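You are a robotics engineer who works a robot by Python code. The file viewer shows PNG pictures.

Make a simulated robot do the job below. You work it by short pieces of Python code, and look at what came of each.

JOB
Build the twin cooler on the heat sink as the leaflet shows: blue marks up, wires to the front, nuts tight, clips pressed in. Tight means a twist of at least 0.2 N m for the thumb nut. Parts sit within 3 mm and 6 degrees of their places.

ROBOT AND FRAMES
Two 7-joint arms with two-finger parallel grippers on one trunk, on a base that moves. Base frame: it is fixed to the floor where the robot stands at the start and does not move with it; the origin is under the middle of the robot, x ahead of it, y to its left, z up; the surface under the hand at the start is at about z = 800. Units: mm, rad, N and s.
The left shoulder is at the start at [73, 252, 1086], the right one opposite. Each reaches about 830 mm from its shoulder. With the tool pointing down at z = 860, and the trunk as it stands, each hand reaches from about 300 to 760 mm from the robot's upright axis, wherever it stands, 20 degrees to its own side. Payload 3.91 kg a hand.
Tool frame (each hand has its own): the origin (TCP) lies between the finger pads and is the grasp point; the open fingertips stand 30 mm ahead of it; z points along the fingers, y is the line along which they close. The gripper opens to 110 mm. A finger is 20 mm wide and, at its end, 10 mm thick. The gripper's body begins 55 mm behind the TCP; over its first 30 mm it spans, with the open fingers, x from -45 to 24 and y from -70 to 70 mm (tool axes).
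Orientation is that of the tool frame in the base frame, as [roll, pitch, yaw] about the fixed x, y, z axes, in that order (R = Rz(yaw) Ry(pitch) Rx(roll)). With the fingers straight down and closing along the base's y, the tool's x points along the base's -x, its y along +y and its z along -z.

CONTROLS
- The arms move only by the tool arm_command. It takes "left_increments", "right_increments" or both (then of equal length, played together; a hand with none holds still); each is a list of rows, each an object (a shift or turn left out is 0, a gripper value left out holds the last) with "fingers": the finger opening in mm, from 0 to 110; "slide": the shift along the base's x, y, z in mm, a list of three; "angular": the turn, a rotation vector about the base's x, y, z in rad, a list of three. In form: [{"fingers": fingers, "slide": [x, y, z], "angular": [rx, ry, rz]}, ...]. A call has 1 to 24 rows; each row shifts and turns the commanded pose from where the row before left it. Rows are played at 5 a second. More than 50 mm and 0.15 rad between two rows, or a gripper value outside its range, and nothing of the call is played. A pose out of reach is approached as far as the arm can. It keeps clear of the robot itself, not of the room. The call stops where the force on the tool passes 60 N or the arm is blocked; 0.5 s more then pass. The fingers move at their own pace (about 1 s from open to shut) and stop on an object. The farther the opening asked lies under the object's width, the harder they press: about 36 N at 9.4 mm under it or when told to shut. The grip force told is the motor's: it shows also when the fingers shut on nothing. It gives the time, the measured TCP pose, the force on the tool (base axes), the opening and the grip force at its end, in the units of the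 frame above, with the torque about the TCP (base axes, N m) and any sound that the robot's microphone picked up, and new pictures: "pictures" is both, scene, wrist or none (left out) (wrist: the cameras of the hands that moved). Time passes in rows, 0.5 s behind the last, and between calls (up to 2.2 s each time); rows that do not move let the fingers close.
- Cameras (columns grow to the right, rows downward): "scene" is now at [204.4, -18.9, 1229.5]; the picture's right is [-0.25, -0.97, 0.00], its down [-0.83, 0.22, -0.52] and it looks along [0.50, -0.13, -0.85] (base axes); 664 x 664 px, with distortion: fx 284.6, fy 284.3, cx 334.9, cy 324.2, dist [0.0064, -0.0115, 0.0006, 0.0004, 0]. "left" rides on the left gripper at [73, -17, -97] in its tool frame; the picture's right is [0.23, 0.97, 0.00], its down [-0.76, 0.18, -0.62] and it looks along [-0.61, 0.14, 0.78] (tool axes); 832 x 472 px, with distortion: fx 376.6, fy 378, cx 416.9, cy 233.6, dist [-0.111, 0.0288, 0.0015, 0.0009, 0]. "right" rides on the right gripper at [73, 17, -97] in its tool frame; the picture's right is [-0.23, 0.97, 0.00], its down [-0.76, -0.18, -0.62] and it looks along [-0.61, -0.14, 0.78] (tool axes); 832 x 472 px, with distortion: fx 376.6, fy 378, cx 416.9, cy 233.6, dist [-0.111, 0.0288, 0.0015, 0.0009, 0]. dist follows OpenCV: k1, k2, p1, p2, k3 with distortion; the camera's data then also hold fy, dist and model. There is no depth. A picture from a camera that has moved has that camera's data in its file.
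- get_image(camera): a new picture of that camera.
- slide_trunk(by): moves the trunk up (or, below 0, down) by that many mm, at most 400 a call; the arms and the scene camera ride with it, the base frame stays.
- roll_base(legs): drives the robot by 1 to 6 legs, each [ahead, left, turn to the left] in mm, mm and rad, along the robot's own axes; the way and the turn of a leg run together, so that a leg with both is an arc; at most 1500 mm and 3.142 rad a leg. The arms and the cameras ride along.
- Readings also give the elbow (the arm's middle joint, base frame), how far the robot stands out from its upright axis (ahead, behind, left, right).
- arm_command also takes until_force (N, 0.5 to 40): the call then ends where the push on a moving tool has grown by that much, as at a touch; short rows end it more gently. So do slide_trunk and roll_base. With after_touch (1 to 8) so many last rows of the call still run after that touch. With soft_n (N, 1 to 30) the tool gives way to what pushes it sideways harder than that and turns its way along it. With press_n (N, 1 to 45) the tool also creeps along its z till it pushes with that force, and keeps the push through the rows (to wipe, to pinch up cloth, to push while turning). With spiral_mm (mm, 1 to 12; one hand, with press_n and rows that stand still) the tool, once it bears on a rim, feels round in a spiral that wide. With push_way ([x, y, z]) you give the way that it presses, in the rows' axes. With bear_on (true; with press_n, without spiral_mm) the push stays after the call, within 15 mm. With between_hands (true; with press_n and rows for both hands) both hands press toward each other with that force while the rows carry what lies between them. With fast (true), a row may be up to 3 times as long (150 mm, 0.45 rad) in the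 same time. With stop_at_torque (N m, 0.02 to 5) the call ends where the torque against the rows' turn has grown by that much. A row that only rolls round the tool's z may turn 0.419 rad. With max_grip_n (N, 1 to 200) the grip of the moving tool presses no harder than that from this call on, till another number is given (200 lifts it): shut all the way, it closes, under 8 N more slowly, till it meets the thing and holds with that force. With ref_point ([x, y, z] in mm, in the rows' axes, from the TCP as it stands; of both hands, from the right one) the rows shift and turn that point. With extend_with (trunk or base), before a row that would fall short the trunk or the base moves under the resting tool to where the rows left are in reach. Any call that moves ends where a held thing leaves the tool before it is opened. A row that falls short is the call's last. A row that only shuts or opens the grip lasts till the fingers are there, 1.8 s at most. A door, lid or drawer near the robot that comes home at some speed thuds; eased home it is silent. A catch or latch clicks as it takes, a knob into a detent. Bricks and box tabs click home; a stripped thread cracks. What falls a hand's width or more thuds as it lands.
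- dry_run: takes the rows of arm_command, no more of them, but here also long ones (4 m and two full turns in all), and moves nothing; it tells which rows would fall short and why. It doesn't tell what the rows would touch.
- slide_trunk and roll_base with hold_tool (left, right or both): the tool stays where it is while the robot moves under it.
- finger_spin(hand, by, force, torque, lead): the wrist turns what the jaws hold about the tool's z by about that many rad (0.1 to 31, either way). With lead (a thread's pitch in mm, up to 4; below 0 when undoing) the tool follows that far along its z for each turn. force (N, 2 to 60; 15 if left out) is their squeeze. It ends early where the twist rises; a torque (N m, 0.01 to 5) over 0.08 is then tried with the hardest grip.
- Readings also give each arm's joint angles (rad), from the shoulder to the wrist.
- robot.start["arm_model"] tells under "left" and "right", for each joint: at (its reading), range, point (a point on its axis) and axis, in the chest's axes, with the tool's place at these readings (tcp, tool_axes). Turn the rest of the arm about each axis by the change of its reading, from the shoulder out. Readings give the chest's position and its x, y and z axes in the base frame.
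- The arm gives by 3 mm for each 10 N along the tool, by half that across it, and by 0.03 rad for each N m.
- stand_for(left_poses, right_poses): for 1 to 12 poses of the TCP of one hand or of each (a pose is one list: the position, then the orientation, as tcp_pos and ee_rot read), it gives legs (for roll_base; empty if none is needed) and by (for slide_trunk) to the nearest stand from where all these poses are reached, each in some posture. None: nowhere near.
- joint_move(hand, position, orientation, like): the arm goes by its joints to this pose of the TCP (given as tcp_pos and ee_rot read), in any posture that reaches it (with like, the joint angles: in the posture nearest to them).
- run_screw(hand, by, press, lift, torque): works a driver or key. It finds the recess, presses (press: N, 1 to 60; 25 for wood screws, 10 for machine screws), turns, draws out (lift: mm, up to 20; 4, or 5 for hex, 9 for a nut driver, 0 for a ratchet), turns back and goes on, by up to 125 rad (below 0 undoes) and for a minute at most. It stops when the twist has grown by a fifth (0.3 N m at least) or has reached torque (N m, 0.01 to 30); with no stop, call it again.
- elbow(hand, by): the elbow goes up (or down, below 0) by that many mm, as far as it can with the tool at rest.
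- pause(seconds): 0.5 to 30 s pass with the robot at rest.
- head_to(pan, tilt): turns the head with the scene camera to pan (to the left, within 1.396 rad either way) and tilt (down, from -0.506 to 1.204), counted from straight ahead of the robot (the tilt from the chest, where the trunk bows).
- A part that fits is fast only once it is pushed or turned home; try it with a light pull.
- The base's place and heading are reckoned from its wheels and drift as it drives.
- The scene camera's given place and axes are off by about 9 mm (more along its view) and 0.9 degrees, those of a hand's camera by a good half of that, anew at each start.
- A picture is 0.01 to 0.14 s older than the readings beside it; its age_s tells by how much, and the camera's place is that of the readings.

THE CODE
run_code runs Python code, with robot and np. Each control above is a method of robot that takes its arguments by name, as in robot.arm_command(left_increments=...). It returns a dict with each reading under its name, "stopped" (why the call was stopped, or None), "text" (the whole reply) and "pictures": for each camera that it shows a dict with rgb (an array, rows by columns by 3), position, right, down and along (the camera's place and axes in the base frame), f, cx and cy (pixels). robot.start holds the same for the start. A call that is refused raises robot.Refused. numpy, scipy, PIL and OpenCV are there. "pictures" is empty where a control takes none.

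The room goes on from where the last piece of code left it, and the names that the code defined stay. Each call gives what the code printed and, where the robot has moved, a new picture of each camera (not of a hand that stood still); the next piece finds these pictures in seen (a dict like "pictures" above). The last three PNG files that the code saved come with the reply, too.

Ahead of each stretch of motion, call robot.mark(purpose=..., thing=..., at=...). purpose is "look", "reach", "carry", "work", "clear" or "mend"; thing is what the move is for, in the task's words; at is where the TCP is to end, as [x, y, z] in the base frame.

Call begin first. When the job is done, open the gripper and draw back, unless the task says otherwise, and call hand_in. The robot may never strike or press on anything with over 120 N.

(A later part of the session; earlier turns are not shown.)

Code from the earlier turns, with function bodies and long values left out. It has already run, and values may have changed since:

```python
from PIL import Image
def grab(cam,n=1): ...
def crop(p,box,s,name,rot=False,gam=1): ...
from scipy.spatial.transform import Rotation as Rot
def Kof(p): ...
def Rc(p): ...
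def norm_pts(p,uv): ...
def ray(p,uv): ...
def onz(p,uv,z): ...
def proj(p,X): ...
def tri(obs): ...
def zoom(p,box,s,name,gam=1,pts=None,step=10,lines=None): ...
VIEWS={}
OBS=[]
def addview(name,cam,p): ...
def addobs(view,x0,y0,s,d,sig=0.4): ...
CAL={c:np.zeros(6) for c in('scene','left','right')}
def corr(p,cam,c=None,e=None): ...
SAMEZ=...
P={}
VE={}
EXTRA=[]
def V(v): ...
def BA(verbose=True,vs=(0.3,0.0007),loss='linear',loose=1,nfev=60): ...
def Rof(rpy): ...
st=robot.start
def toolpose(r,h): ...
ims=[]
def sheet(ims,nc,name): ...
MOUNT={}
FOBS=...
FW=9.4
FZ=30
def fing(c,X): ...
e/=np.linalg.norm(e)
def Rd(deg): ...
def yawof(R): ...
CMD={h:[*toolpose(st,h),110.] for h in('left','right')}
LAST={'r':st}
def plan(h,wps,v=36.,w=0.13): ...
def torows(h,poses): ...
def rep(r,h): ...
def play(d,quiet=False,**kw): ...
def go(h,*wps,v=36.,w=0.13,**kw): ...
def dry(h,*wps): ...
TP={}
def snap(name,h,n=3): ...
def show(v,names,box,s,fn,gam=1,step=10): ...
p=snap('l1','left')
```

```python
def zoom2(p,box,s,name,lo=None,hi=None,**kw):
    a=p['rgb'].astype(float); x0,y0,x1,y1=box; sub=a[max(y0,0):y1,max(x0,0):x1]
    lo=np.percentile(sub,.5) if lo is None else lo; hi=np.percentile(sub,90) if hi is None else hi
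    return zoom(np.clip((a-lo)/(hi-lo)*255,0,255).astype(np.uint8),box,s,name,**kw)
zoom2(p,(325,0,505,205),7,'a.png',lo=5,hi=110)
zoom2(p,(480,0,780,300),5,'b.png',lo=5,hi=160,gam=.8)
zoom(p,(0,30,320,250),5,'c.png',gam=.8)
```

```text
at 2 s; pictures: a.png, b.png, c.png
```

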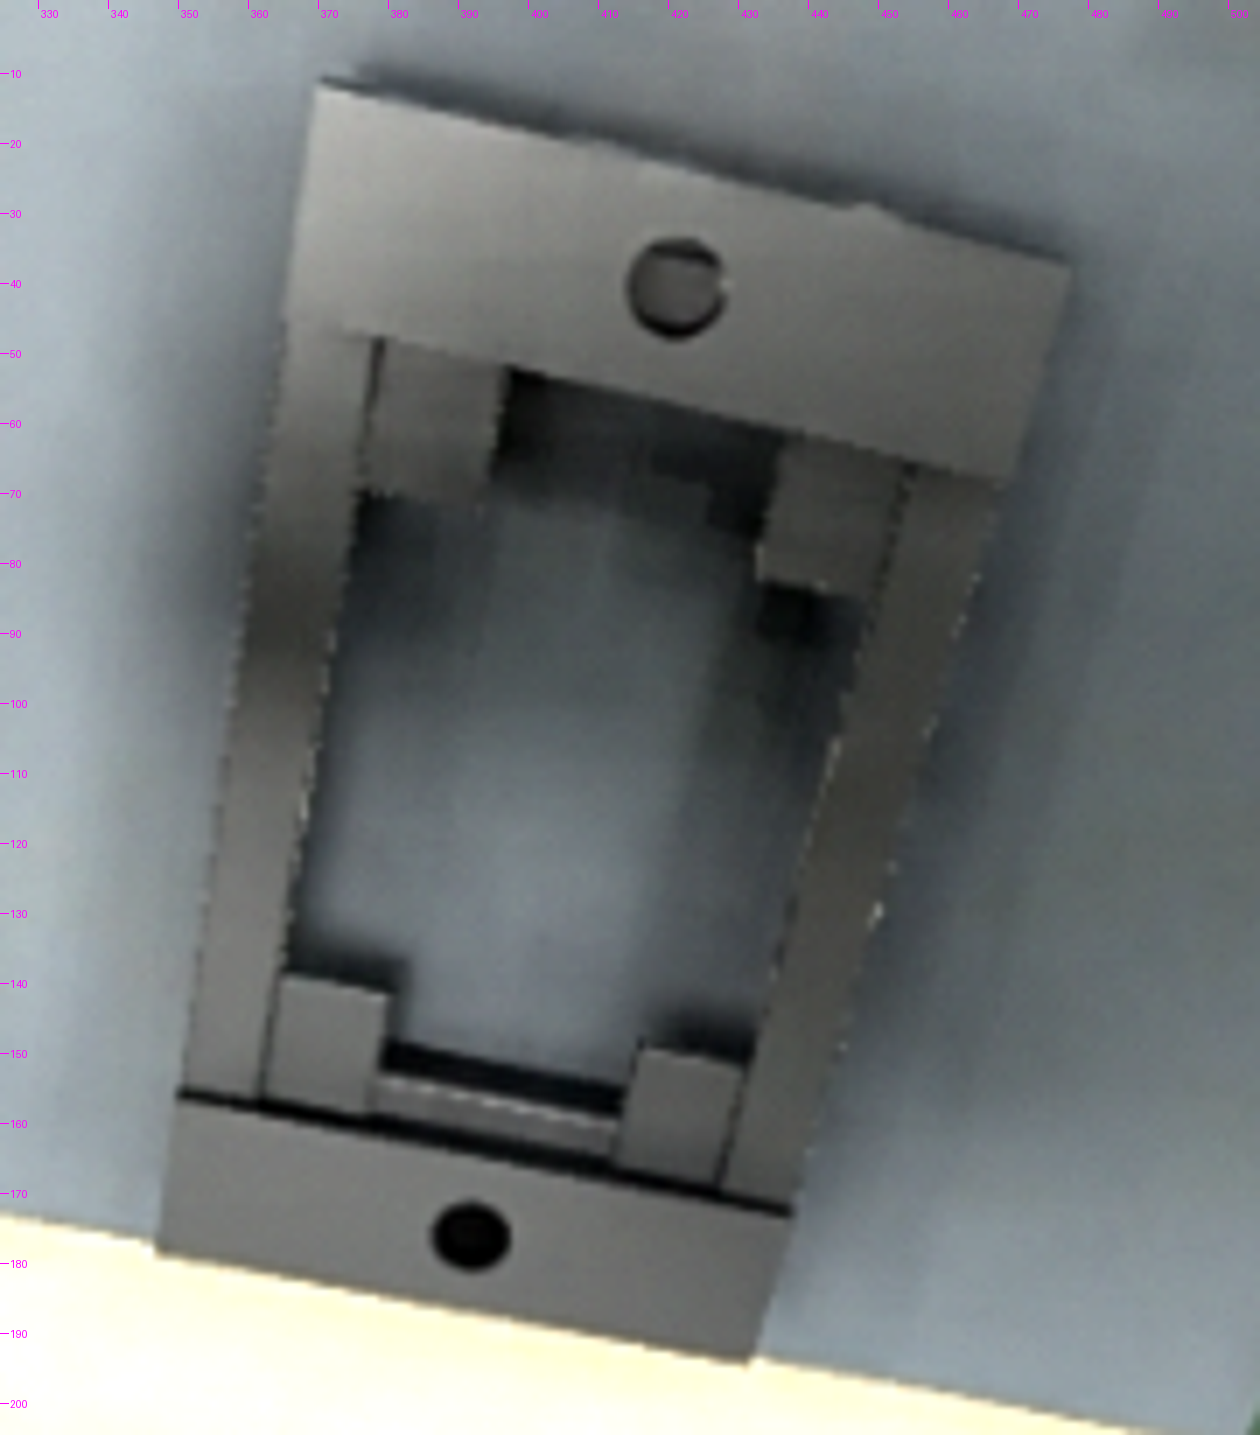

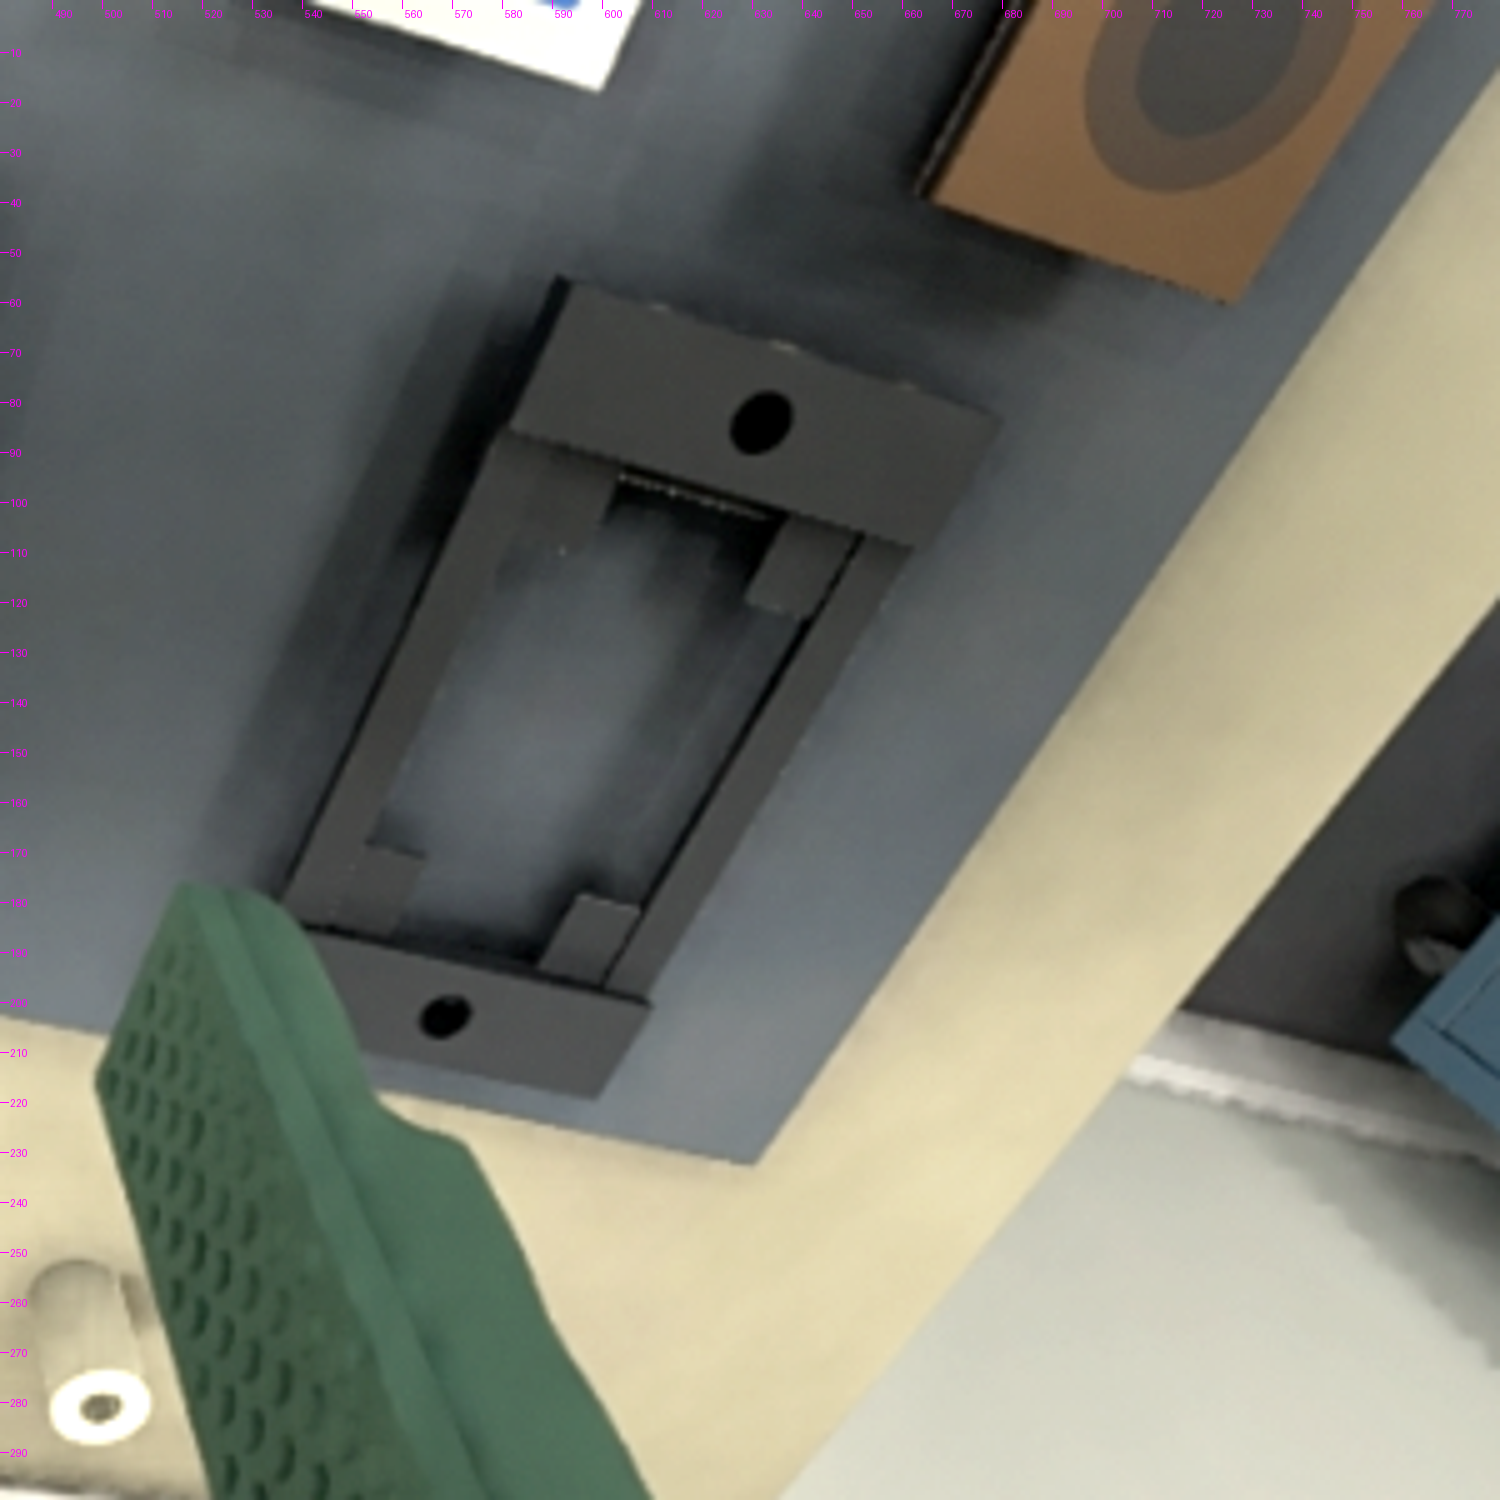

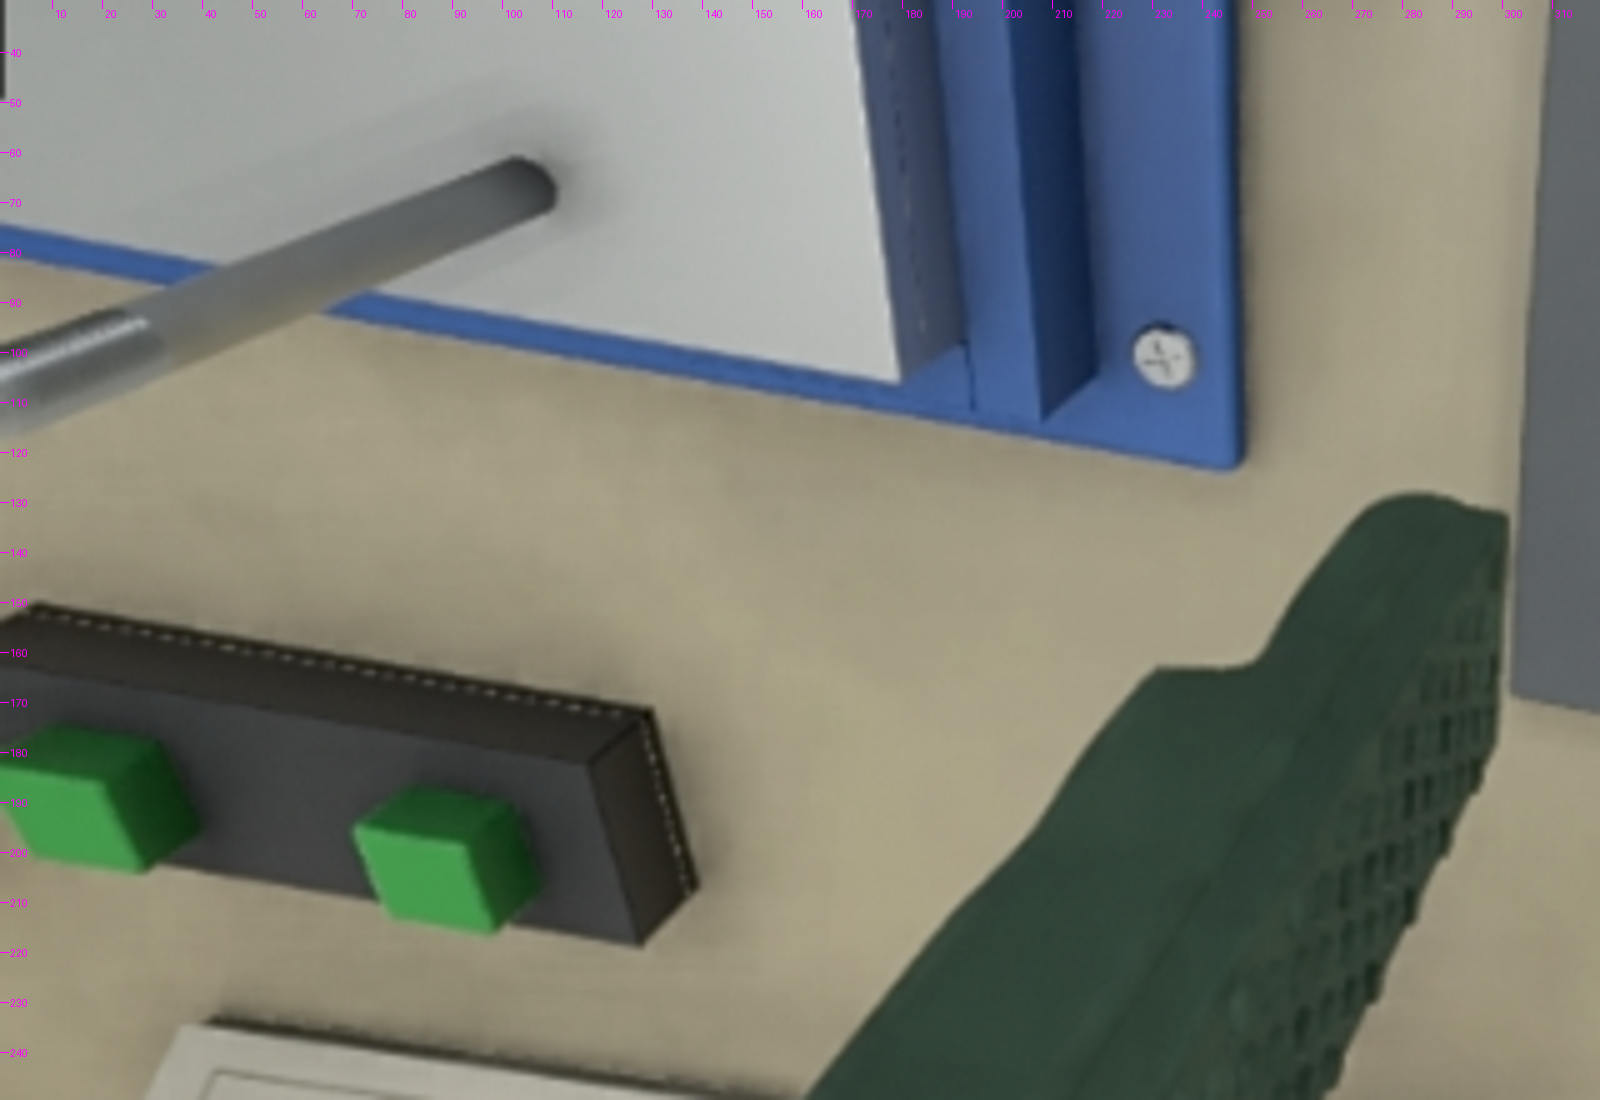

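```python
addobs('l1',325,0,7,dict(K1f=(676,288),K1b=(471,1237),K1c1=(317,82),K1c2=(1072,266),K1c3=(751,1364),K1c4=(155,1252)))
addobs('l1',480,0,5,dict(K2f=(762,422),K2b=(445,1017),brR=(933,201),brL=(1236,304),mBL=(755,1165),sA=(101,1407),M2bl=(601,92)))
addobs('l1',0,30,5,dict(pBL=(900,383),scBL=(1163,358),mBR=(1511,693)))
addobs('l1',0,30,5,dict(bBL=(527,186),cL=(423,880),cR=(72,821)),0.7)
addobs('l1',150,0,2.7,dict(sB=(762,685)))
addobs('s0',40,280,7,dict(M2bl=(591,788),M2br=(794,751),M2fr=(766,942),M2fl=(555,980),M1bl=(1022,686),M1br=(1214,667),M1fr=(1188,851),M1fl=(992,868)))
SAMEZ[[i for i,g in enumerate(SAMEZ) if 'K1b' in g][0]]=['K1b','K1f','K1c1','K1c2','K1c3','K1c4','K2b','K2f']
SAMEZ[:]=[g for g in SAMEZ if g!=['K2b','K2f'] and g!=['brL','brR']]+[['brL','brR','M2bl','M2br','M2fr','M2fl','M1bl','M1br','M1fr','M1fl']]
FOBS['left']+=[((1,-1),80.3,(301.2,132.3)),((1,1),80.3,(516.0,175.8)),((-1,1),80.3,(498.2,215.6))]
VS=(0.7,0.0015)
BA(verbose=['tFL','tBL','tFR','tBR','bFL','K1b','K1f','K1c1','K1c2','K1c3','K1c4','K2b','K2f','mBR','F1f','M2bl','M2br','M2fr','M2fl','M1bl','M1br','M1fr','M1fl','nA','sA','cL'],vs=VS)
print(VE); print(fing(np.array([CAL[c] for c in('scene','left','right')]),None)*1.5)
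def Z(x0,y0,s,pts): return np.array([[x0+X/s-.5,y0+Y/s-.5] for X,Y in pts])
c=(P['K1b']+P['K1f'])/2; e=P['K1b']-P['K1f']; print('len',np.linalg.norm(e),np.degrees(np.arctan2(e[1],e[0])));e/=np.linalg.norm(e); n=np.array([-e[1],e[0],0])
for nm,pts,dz in(('outer',[(317,82),(1072,266),(751,1364),(155,1252)],0),('endinner',[(178,1098),(793,1217),(510,366),(782,432)],0),('pads',[(362,490),(490,508),(757,580),(868,595),(283,972),(390,992),(640,1046),(745,1063)],-3),('hole',[(627,285),(727,292),(676,238),(676,339)],0),('rail',[(330,660),(235,660),(820,800),(910,800)],-2)):
    X=onz(V('l1'),Z(325,0,7,pts),c[2]+dz)-c; print(nm,np.c_[X@e,X@n].round(1).tolist())
```

```text
nfev 4 rms 0.19396732022848912 big: [('s0', 'scFL', array([0.2, 1.1]))]
scene [ 8.63  2.27 -5.37] [0.29 1.18 0.53] sd [1.27 1.27 1.05] [0.16 0.14 0.13]
left [4.61 2.35 4.8 ] [ 0.32 -0.38  0.27] sd [0.44 0.48 0.58] [0.17 0.14 0.11]
right [ 2.44 -5.66 -3.71] [-0.31  0.41 -0.13] sd [0.52 0.5  0.72] [0.15 0.14 0.12]
tFL [380.96  -7.11 897.72] [0.68 0.64 0.93]
tBL [462.33 -14.1  897.71] [0.75 0.61 0.93]
tFR [374.63 -82.79 897.73] [0.67 0.62 0.93]
tBR [456.4  -89.49 897.73] [0.79 0.62 0.93]
bFL [380.97  -7.12 834.24] [0.68 0.64 1.07]
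K1b [518.76 138.51 816.57] [0.98 0.68 1.26]
K1f [437.39 145.36 816.57] [0.79 0.65 1.26]
K1c1 [426.88 118.26 816.57] [0.76 0.63 1.26]
K1c2 [431.68 173.75 816.57] [0.81 0.7  1.26]
K1c3 [528.59 165.55 816.57] [1.08 0.75 1.26]
K1c4 [523.99 110.13 816.57] [1.03 0.69 1.26]
K2b [522.19 257.72 816.57] [1.1  0.99 1.26]
K2f [440.69 264.59 816.57] [0.91 0.97 1.26]
mBR [528.22  77.91 802.7 ] [1.02 0.68 1.41]
F1f [ 326.82 -265.33  801.91] [0.88 0.92 1.33]
M2bl [412.08 232.61 817.38] [0.86 0.87 1.33]
M2br [409.08 191.91 817.38] [1.12 1.   1.33]
M2fr [368.25 195.39 817.38] [1.04 1.   1.33]
M2fl [371.56 235.93 817.38] [1.08 1.09 1.33]
M1bl [411.35 145.   817.38] [1.11 0.93 1.33]
M1br [404.74 104.6  817.38] [1.08 0.88 1.33]
M1fr [364.56 112.03 817.38] [1.   0.88 1.33]
M1fl [371.74 151.24 817.38] [1.03 0.93 1.33]
nA [568.89  40.25 811.48] [1.05 0.71 1.35]
sA [593.1  228.   823.57] [1.27 1.   1.19]
cL [561.62 -70.83 825.3 ] [1.06 0.8  1.35]
{'s0': array([-0.13, -0.14,  0.07, -0.  , -0.  , -0.  ]), 'r0': array([ 0.6 ,  0.09,  0.39,  0.  , -0.  ,  0.  ]), 'l0': array([ 0.01, -0.74,  0.05, -0.  , -0.  ,  0.  ]), 'l1': array([-0.48,  0.79, -0.51,  0.  ,  0.  , -0.  ])}
[-0.08  0.53  0.05  0.79  0.03  0.38  0.65 -0.31  0.2   0.17 -0.71  0.08  0.19 -0.27 -0.03 -0.14 -0.48  0.1   0.44  0.15 -0.16 -1.95]
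len 81.655955911527 -4.806671537580472
outer [[-49.0, -27.9], [-48.9, 27.8], [48.4, 27.8], [48.4, -27.8]]
endinner [[32.6, -27.6], [32.5, 27.7], [-32.8, -10.8], [-32.6, 10.1]]
pads [[-20.8, -20.2], [-21.5, -10.3], [-20.6, 11.2], [-21.4, 20.1], [20.4, -20.4], [20.3, -11.1], [20.6, 11.0], [20.2, 20.3]]
hole [[-40.3, -3.5], [-41.4, 3.7], [-44.2, -0.8], [-37.4, 0.8]]
rail [[-7.4, -20.5], [-5.8, -28.0], [-4.6, 20.5], [-6.3, 27.7]]
at 2 s; pictures: none, as the robot has not moved
```

```python
def dist_pri(c,X):
    r=[]
    for a,b,d in DIST:
        if a in X and b in X: r.append((np.linalg.norm(X[a]-X[b])-d)/.25)
    return np.array(r)
DIST=[('tFL','tBL',82),('tFR','tBR',82),('K1b','K1f',82),('K2b','K2f',82),('Y1l','Y1r',82),('Y2l','Y2r',82),('F1f','F1b',82),('F2f','F2b',82)]
EXTRA[:]=[fing,dist_pri]
BA(verbose=['tFL','tBL','tFR','tBR','bFL','K1b','K1f','K2b','K2f','mBR','F1f','M2bl'],vs=VS)
def camtool(h): return corr(MOUNT[h],h)
def tcp_of_cam(q,h):
    m=camtool(h); R=Rc(q)@Rc(m).T; return q['position']-R@m['position'],R
def tcp_of(v): return tcp_of_cam(V(v),VIEWS[v][0])
t,R=tcp_of('l1'); print(t,yawof(R),np.degrees(R[:2,2]),CMD['left'][0])
c=(P['K1b']+P['K1f'])/2; off=CMD['left'][0]-t; print(c,off)
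tgt=np.r_[c[:2],c[2]-6.5+30]+off*.7
robot.mark(purpose='reach',thing='black frame',at=tgt.tolist())
r=go('left',(tgt+[0,0,35],Rd(-4.8),70),(tgt,),v=28)
p=snap('l2','left')
show('l2',['K1b','K1f','K1c1','K1c2','K1c3','K1c4'],(230,0,600,320),4,'a.png',gam=.55,step=20)
```

```text
nfev 4 rms 0.1961603089923253 big: [('s0', 'scFL', array([0.2, 1.1]))]
scene [ 8.81  2.36 -5.47] [0.3  1.17 0.53] sd [1.25 1.25 1.02] [0.15 0.14 0.13]
left [4.6  2.31 4.78] [ 0.29 -0.37  0.27] sd [0.44 0.47 0.58] [0.17 0.14 0.11]
right [ 2.35 -5.7  -3.67] [-0.33  0.43 -0.13] sd [0.51 0.5  0.71] [0.15 0.14 0.12]
tFL [380.94  -7.15 897.51] [0.66 0.63 0.81]
tBL [462.55 -14.07 897.49] [0.67 0.61 0.81]
tFR [374.7  -82.86 897.51] [0.66 0.6  0.81]
tBR [456.47 -89.57 897.52] [0.69 0.61 0.81]
bFL [380.97  -7.15 833.99] [0.66 0.63 0.89]
K1b [519.17 138.69 816.06] [0.78 0.64 0.94]
K1f [437.53 145.54 816.07] [0.75 0.6  0.95]
K2b [522.56 258.16 816.06] [0.9  0.78 0.94]
K2f [440.86 265.02 816.06] [0.87 0.78 0.95]
mBR [528.49  78.01 802.36] [0.91 0.66 1.26]
F1f [ 326.78 -265.56  801.65] [0.86 0.75 1.1 ]
M2bl [412.19 232.9  817.03] [0.84 0.77 1.17]
[470.23 143.93 929.57] -4.804043983237681 [0.17 0.14] [470. 144. 930.]
[478.35 142.12 816.06] [-0.23  0.07  0.43]
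[3.3] left pos [477.2 143.3 839.5] cmd-err [-0.98  1.14 -0.36] yaw -4.96 tilt [0.01 0.15] F [0.3, -0.1, 0.3] T [0.01, 0.05, 0.01] w 70.2 gf 0.0 stop: None
    ["left joints allow a turn about the tool's z of: [1.047, -4.887]"]
l2 mount [ 73.74 -18.69 -97.85] [ 0.03 -0.13 -0.16]
at 3 s; pictures: scene, left, a.png
```

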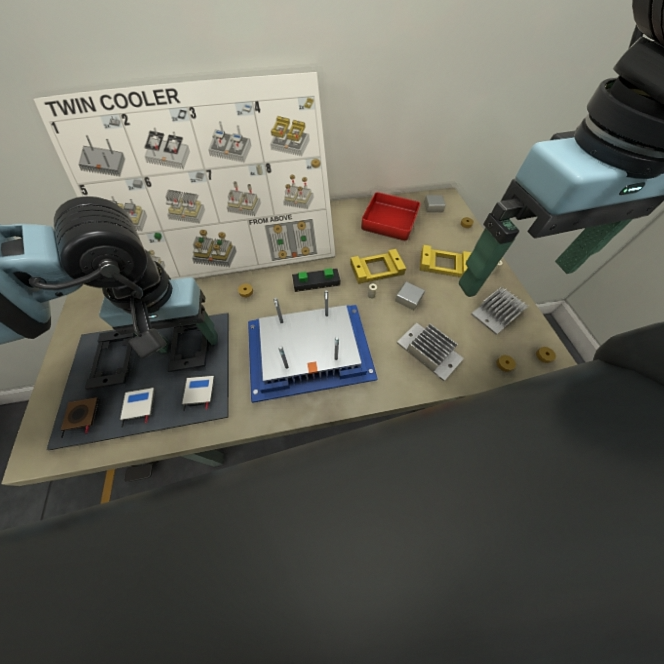

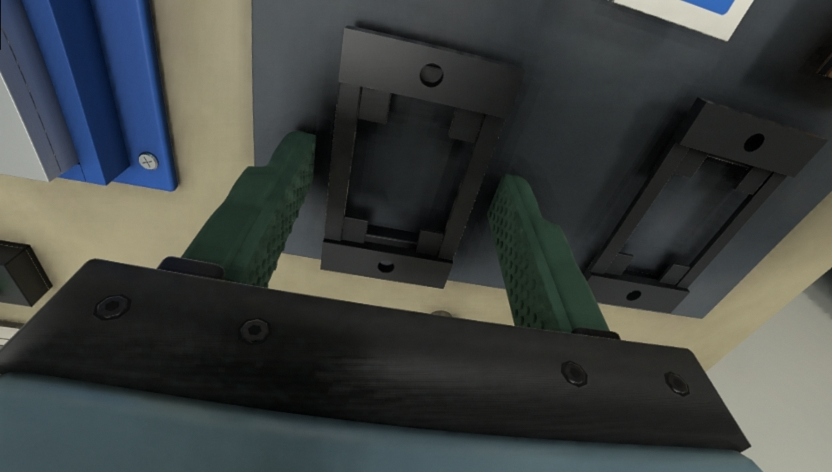

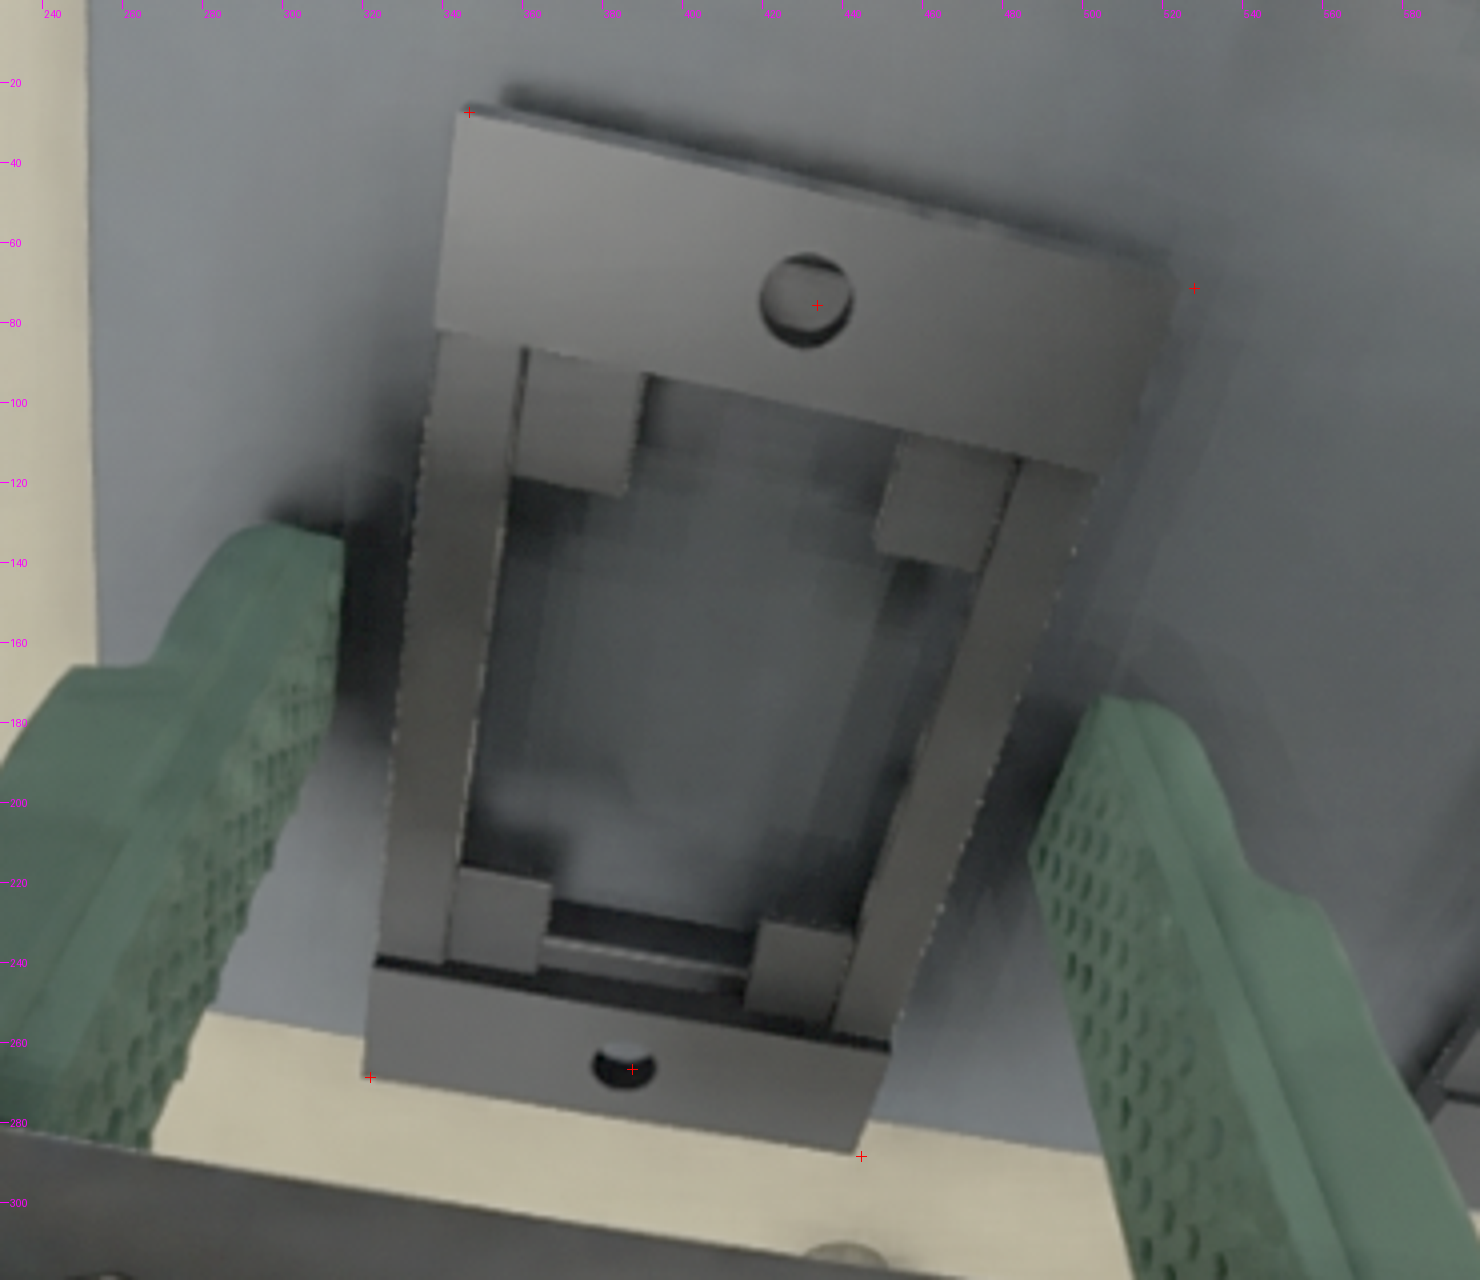

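```python
addobs('l2',230,0,4,dict(K1f=(806,301),K1b=(624,1066),K1c1=(458,112),K1c3=(853,1154),K1c4=(362,1077)))
addobs('l2',0,0,1,dict(scBL=(148.6,161.2),K2f=(754.5,142.3),K2b=(633.5,295.5),M2bl=(728.5,41),mBL=(703,319)),1.0)
FOBS['left']+=[((1,-1),70.2,(315.5,134.3)),((1,1),70.2,(504.6,173.0)),((-1,1),70.2,(486.2,213.3))]
BA(verbose=['tFL','tBL','tFR','tBR','bFL','K1b','K1f','K2b','K2f','mBR','F1f','M2bl'],vs=VS)
t,R=tcp_of('l2'); print(t,yawof(R),np.degrees(R[:2,2]),CMD['left'][0],VE['l2'])
for n in('K1f','K1b'): print(n,R.T@(P[n]-t))
r=go('left',(None,None,50),max_grip_n=20)
p=snap('l3','left')
zoom(p,(230,0,600,320),4,'a.png',gam=.55,step=20)
```

```text
nfev 4 rms 0.21072798930927678 big: [('s0', 'scFL', array([0.1, 1.2]))]
scene [ 8.94  2.41 -5.3 ] [0.31 1.18 0.53] sd [1.23 1.23 1.  ] [0.15 0.13 0.13]
left [4.65 2.36 4.94] [ 0.31 -0.4   0.26] sd [0.38 0.41 0.52] [0.15 0.13 0.1 ]
right [ 2.38 -5.73 -3.63] [-0.33  0.41 -0.13] sd [0.51 0.49 0.7 ] [0.14 0.14 0.11]
tFL [380.99  -7.46 897.41] [0.56 0.57 0.72]
tBL [462.59 -14.4  897.38] [0.57 0.54 0.72]
tFR [374.75 -83.13 897.41] [0.59 0.55 0.73]
tBR [456.52 -89.85 897.41] [0.61 0.56 0.72]
bFL [381.02  -7.47 833.88] [0.56 0.57 0.79]
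K1b [519.14 138.3  815.92] [0.6  0.5  0.76]
K1f [437.52 145.19 815.93] [0.55 0.47 0.77]
K2b [522.56 257.75 815.92] [0.71 0.64 0.77]
K2f [440.87 264.62 815.92] [0.68 0.65 0.77]
mBR [528.34  77.73 802.61] [0.74 0.56 1.07]
F1f [ 326.82 -265.84  801.59] [0.83 0.71 1.02]
M2bl [412.12 232.46 817.07] [0.64 0.67 0.97]
[477.04 142.32 840.38] -4.815682291962011 [0.14 0.11] [478.18 142.16 839.86] [ 0.04  0.57  0.18 -0.    0.   -0.  ]
K1f [39.68 -0.51 24.36]
K1b [-42.24  -0.52  24.56]
[4.5] left pos [476.8 142.  841.1] cmd-err [-1.38 -0.16  1.24] yaw -4.96 tilt [0.13 0.14] F [-0.7, -0.7, 0.2] T [-0.01, 0.0, 0.0] w 55.3 gf 17.2 stop: None
    ["left joints allow a turn about the tool's z of: [1.047, -4.887]"]
l3 mount [ 73.59 -15.89 -96.69] [-0.11 -0.04 -0.18]
at 5 s; pictures: scene, left, a.png
```

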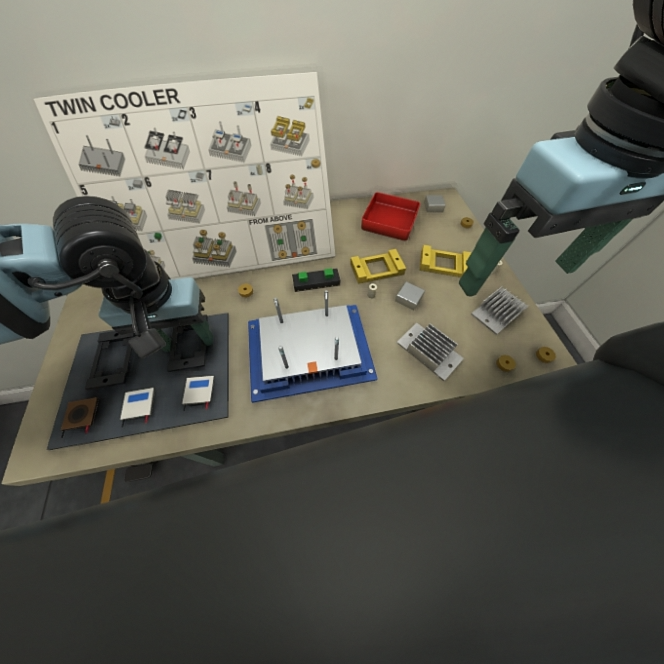

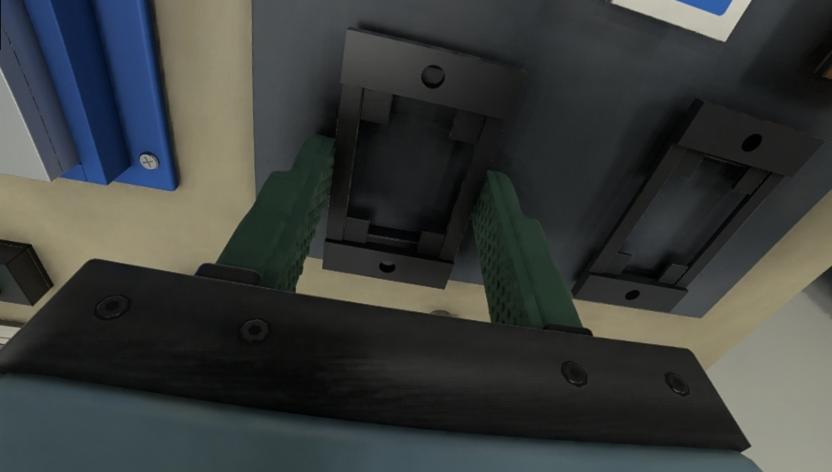

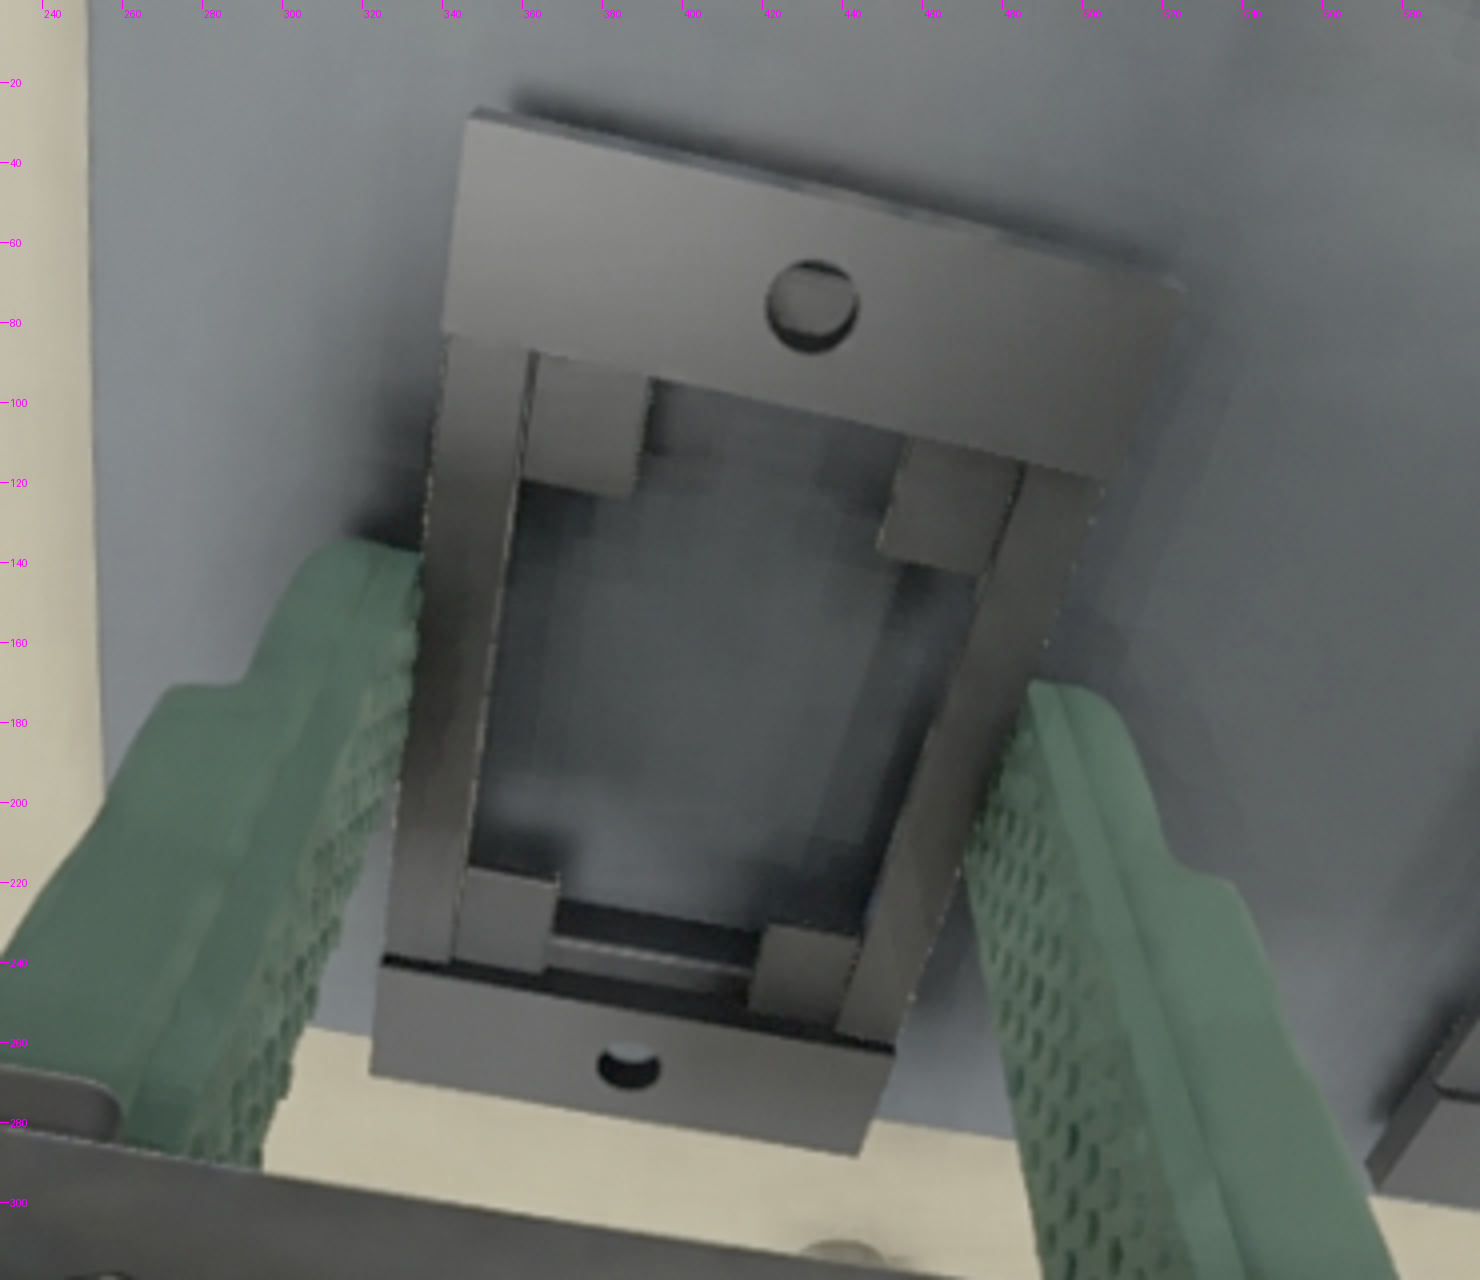

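```python
cR_=(P['tFR']+P['tBR'])/2; cL_=(P['tFL']+P['tBL'])/2
print(cR_,cL_)
tgt=np.r_[cR_[:2]+[-1,0],945]
robot.mark(purpose='carry',thing='black frame',at=[*cR_[:2],866])
c=CMD['left'][0].copy()
r=go('left',(c+[0,0,30],),(c+[-8,-15,80],),([455,60,948],),(tgt,Rd(-4.75)))
p=snap('l4','left')
show('l4',['tFL','tBL','tFR','tBR','bFL','bBL','bFR','bBR','pFL','pBL','pFR','pBR','oL','oR'],(200,0,740,320),3,'a.png',gam=.7,step=20)
```

```text
[415.63 -86.49 897.41] [421.79 -10.93 897.4 ]
[7.0] left pos [414.6 -85.8 944.7] cmd-err [-0.03  0.69 -0.3 ] yaw -4.96 tilt [0.13 0.2 ] F [-0.6, 0.7, -1.0] T [-0.01, 0.04, 0.03] w 55.3 gf 17.4 stop: None
    ["left joints allow a turn about the tool's z of: [1.396, -4.712]"]
l4 mount [ 73.56 -16.1  -95.31] [ 0.1  -0.08 -0.2 ]
at 7 s; pictures: scene, left, a.png
```

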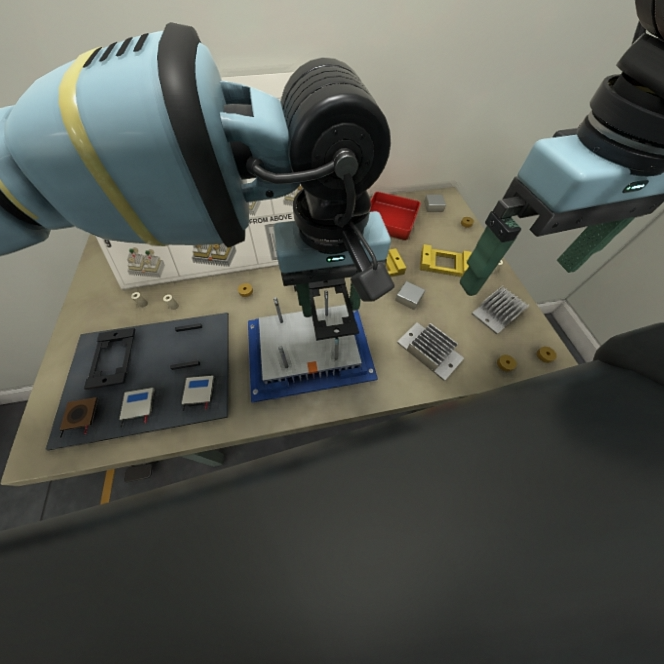

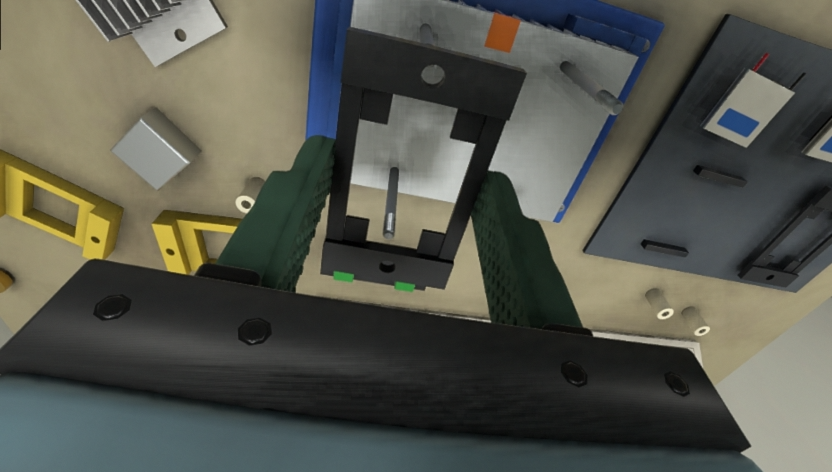

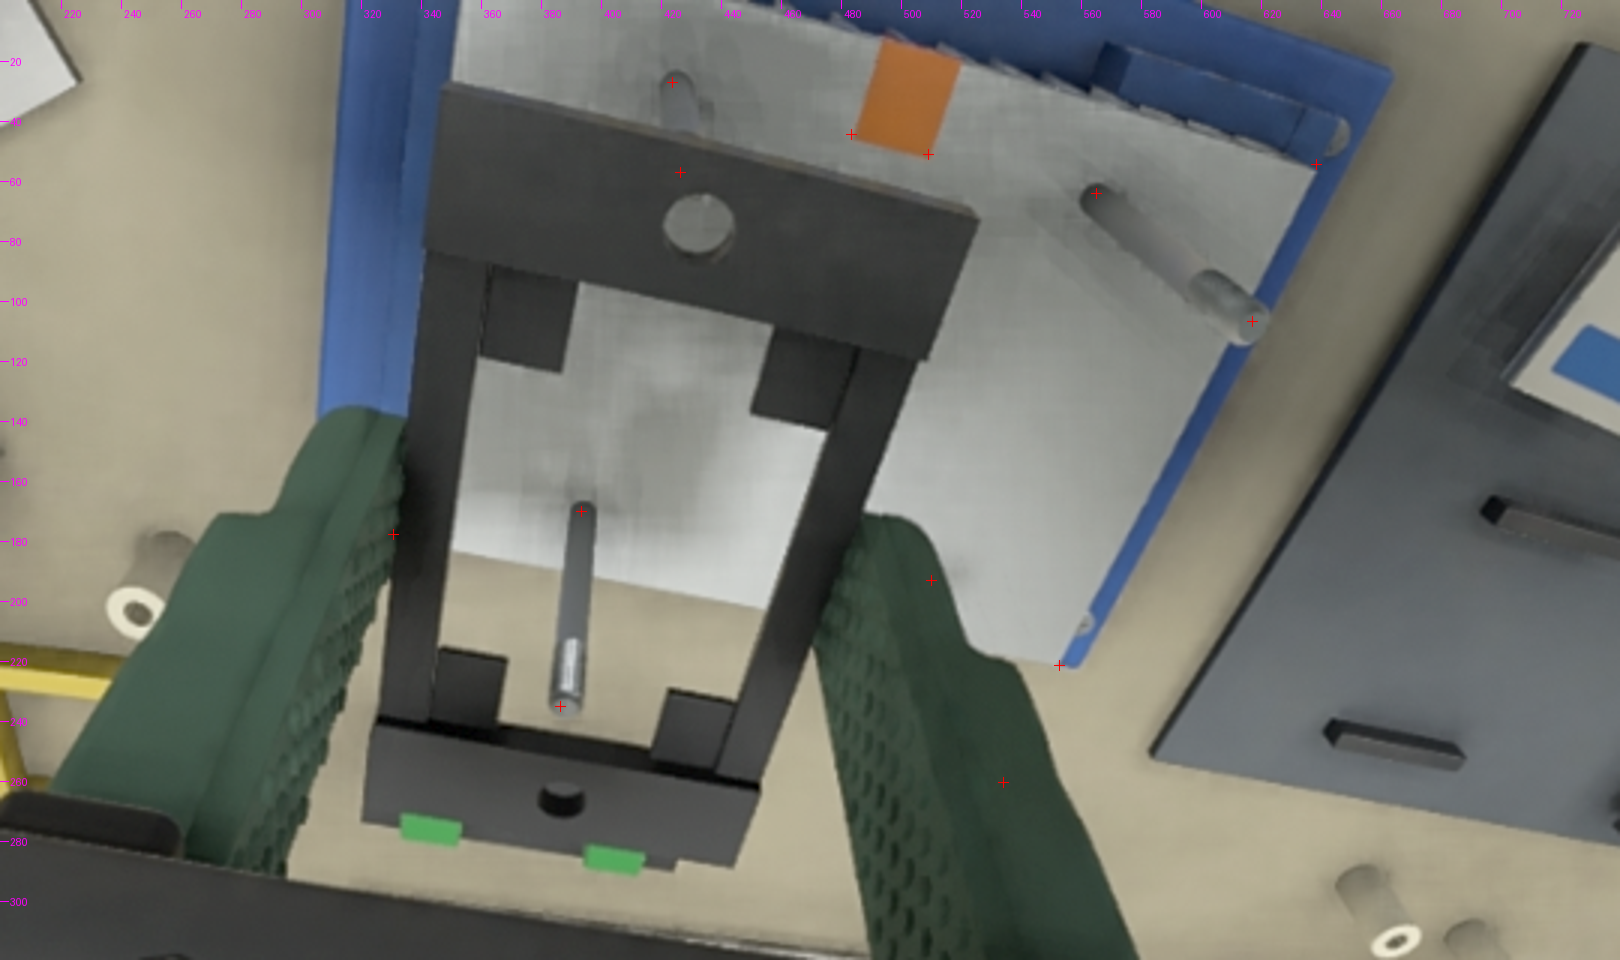

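```python
def tiles(p,cs,name,hw=20,s=10,nc=4,auto=True,pts=None):
    ims=[];boxes=[]
    for c in cs:
        c=np.round(c).astype(int); b=(int(c[0]-hw),int(c[1]-hw),int(c[0]+hw),int(c[1]+hw)); boxes.append(b[:2])
        a=p['rgb'].astype(float); sub=a[max(b[1],0):b[3],max(b[0],0):b[2]]
        lo,hi=(np.percentile(sub,.5),np.percentile(sub,99.5)) if auto else (0,255)
        ims.append(zoom(np.clip((a-lo)/(hi-lo+1)*235+10,0,255).astype(np.uint8),b,s,None,pts=pts,gam=.85))
    sheet(ims,nc,name); TILES[:]=[boxes,2*hw*s,s,nc]; return boxes
TILES=[]
def T(X,Y):
    boxes,w,s,nc=TILES; k=int(Y//w)*nc+int(X//w)
    return (boxes[k][0]+(X%w)/s-.5,boxes[k][1]+(Y%w)/s-.5)
def addt(view,d,sig=0.4): addobs(view,.5,.5,1,{k:T(*v) for k,v in d.items()},sig)
tiles(p,[(432,76),(387,266),(388,230),(394,172),(425,30),(566,67),(614,105),(497,40),(635,55),(555,218),(665,314),(180,36)],'a.png')
zoom(p,(0,0,290,300),4.5,'b.png')
zoom(p,(660,30,832,200),7,'c.png')
```

```text
at 7 s; pictures: a.png, b.png, c.png
```

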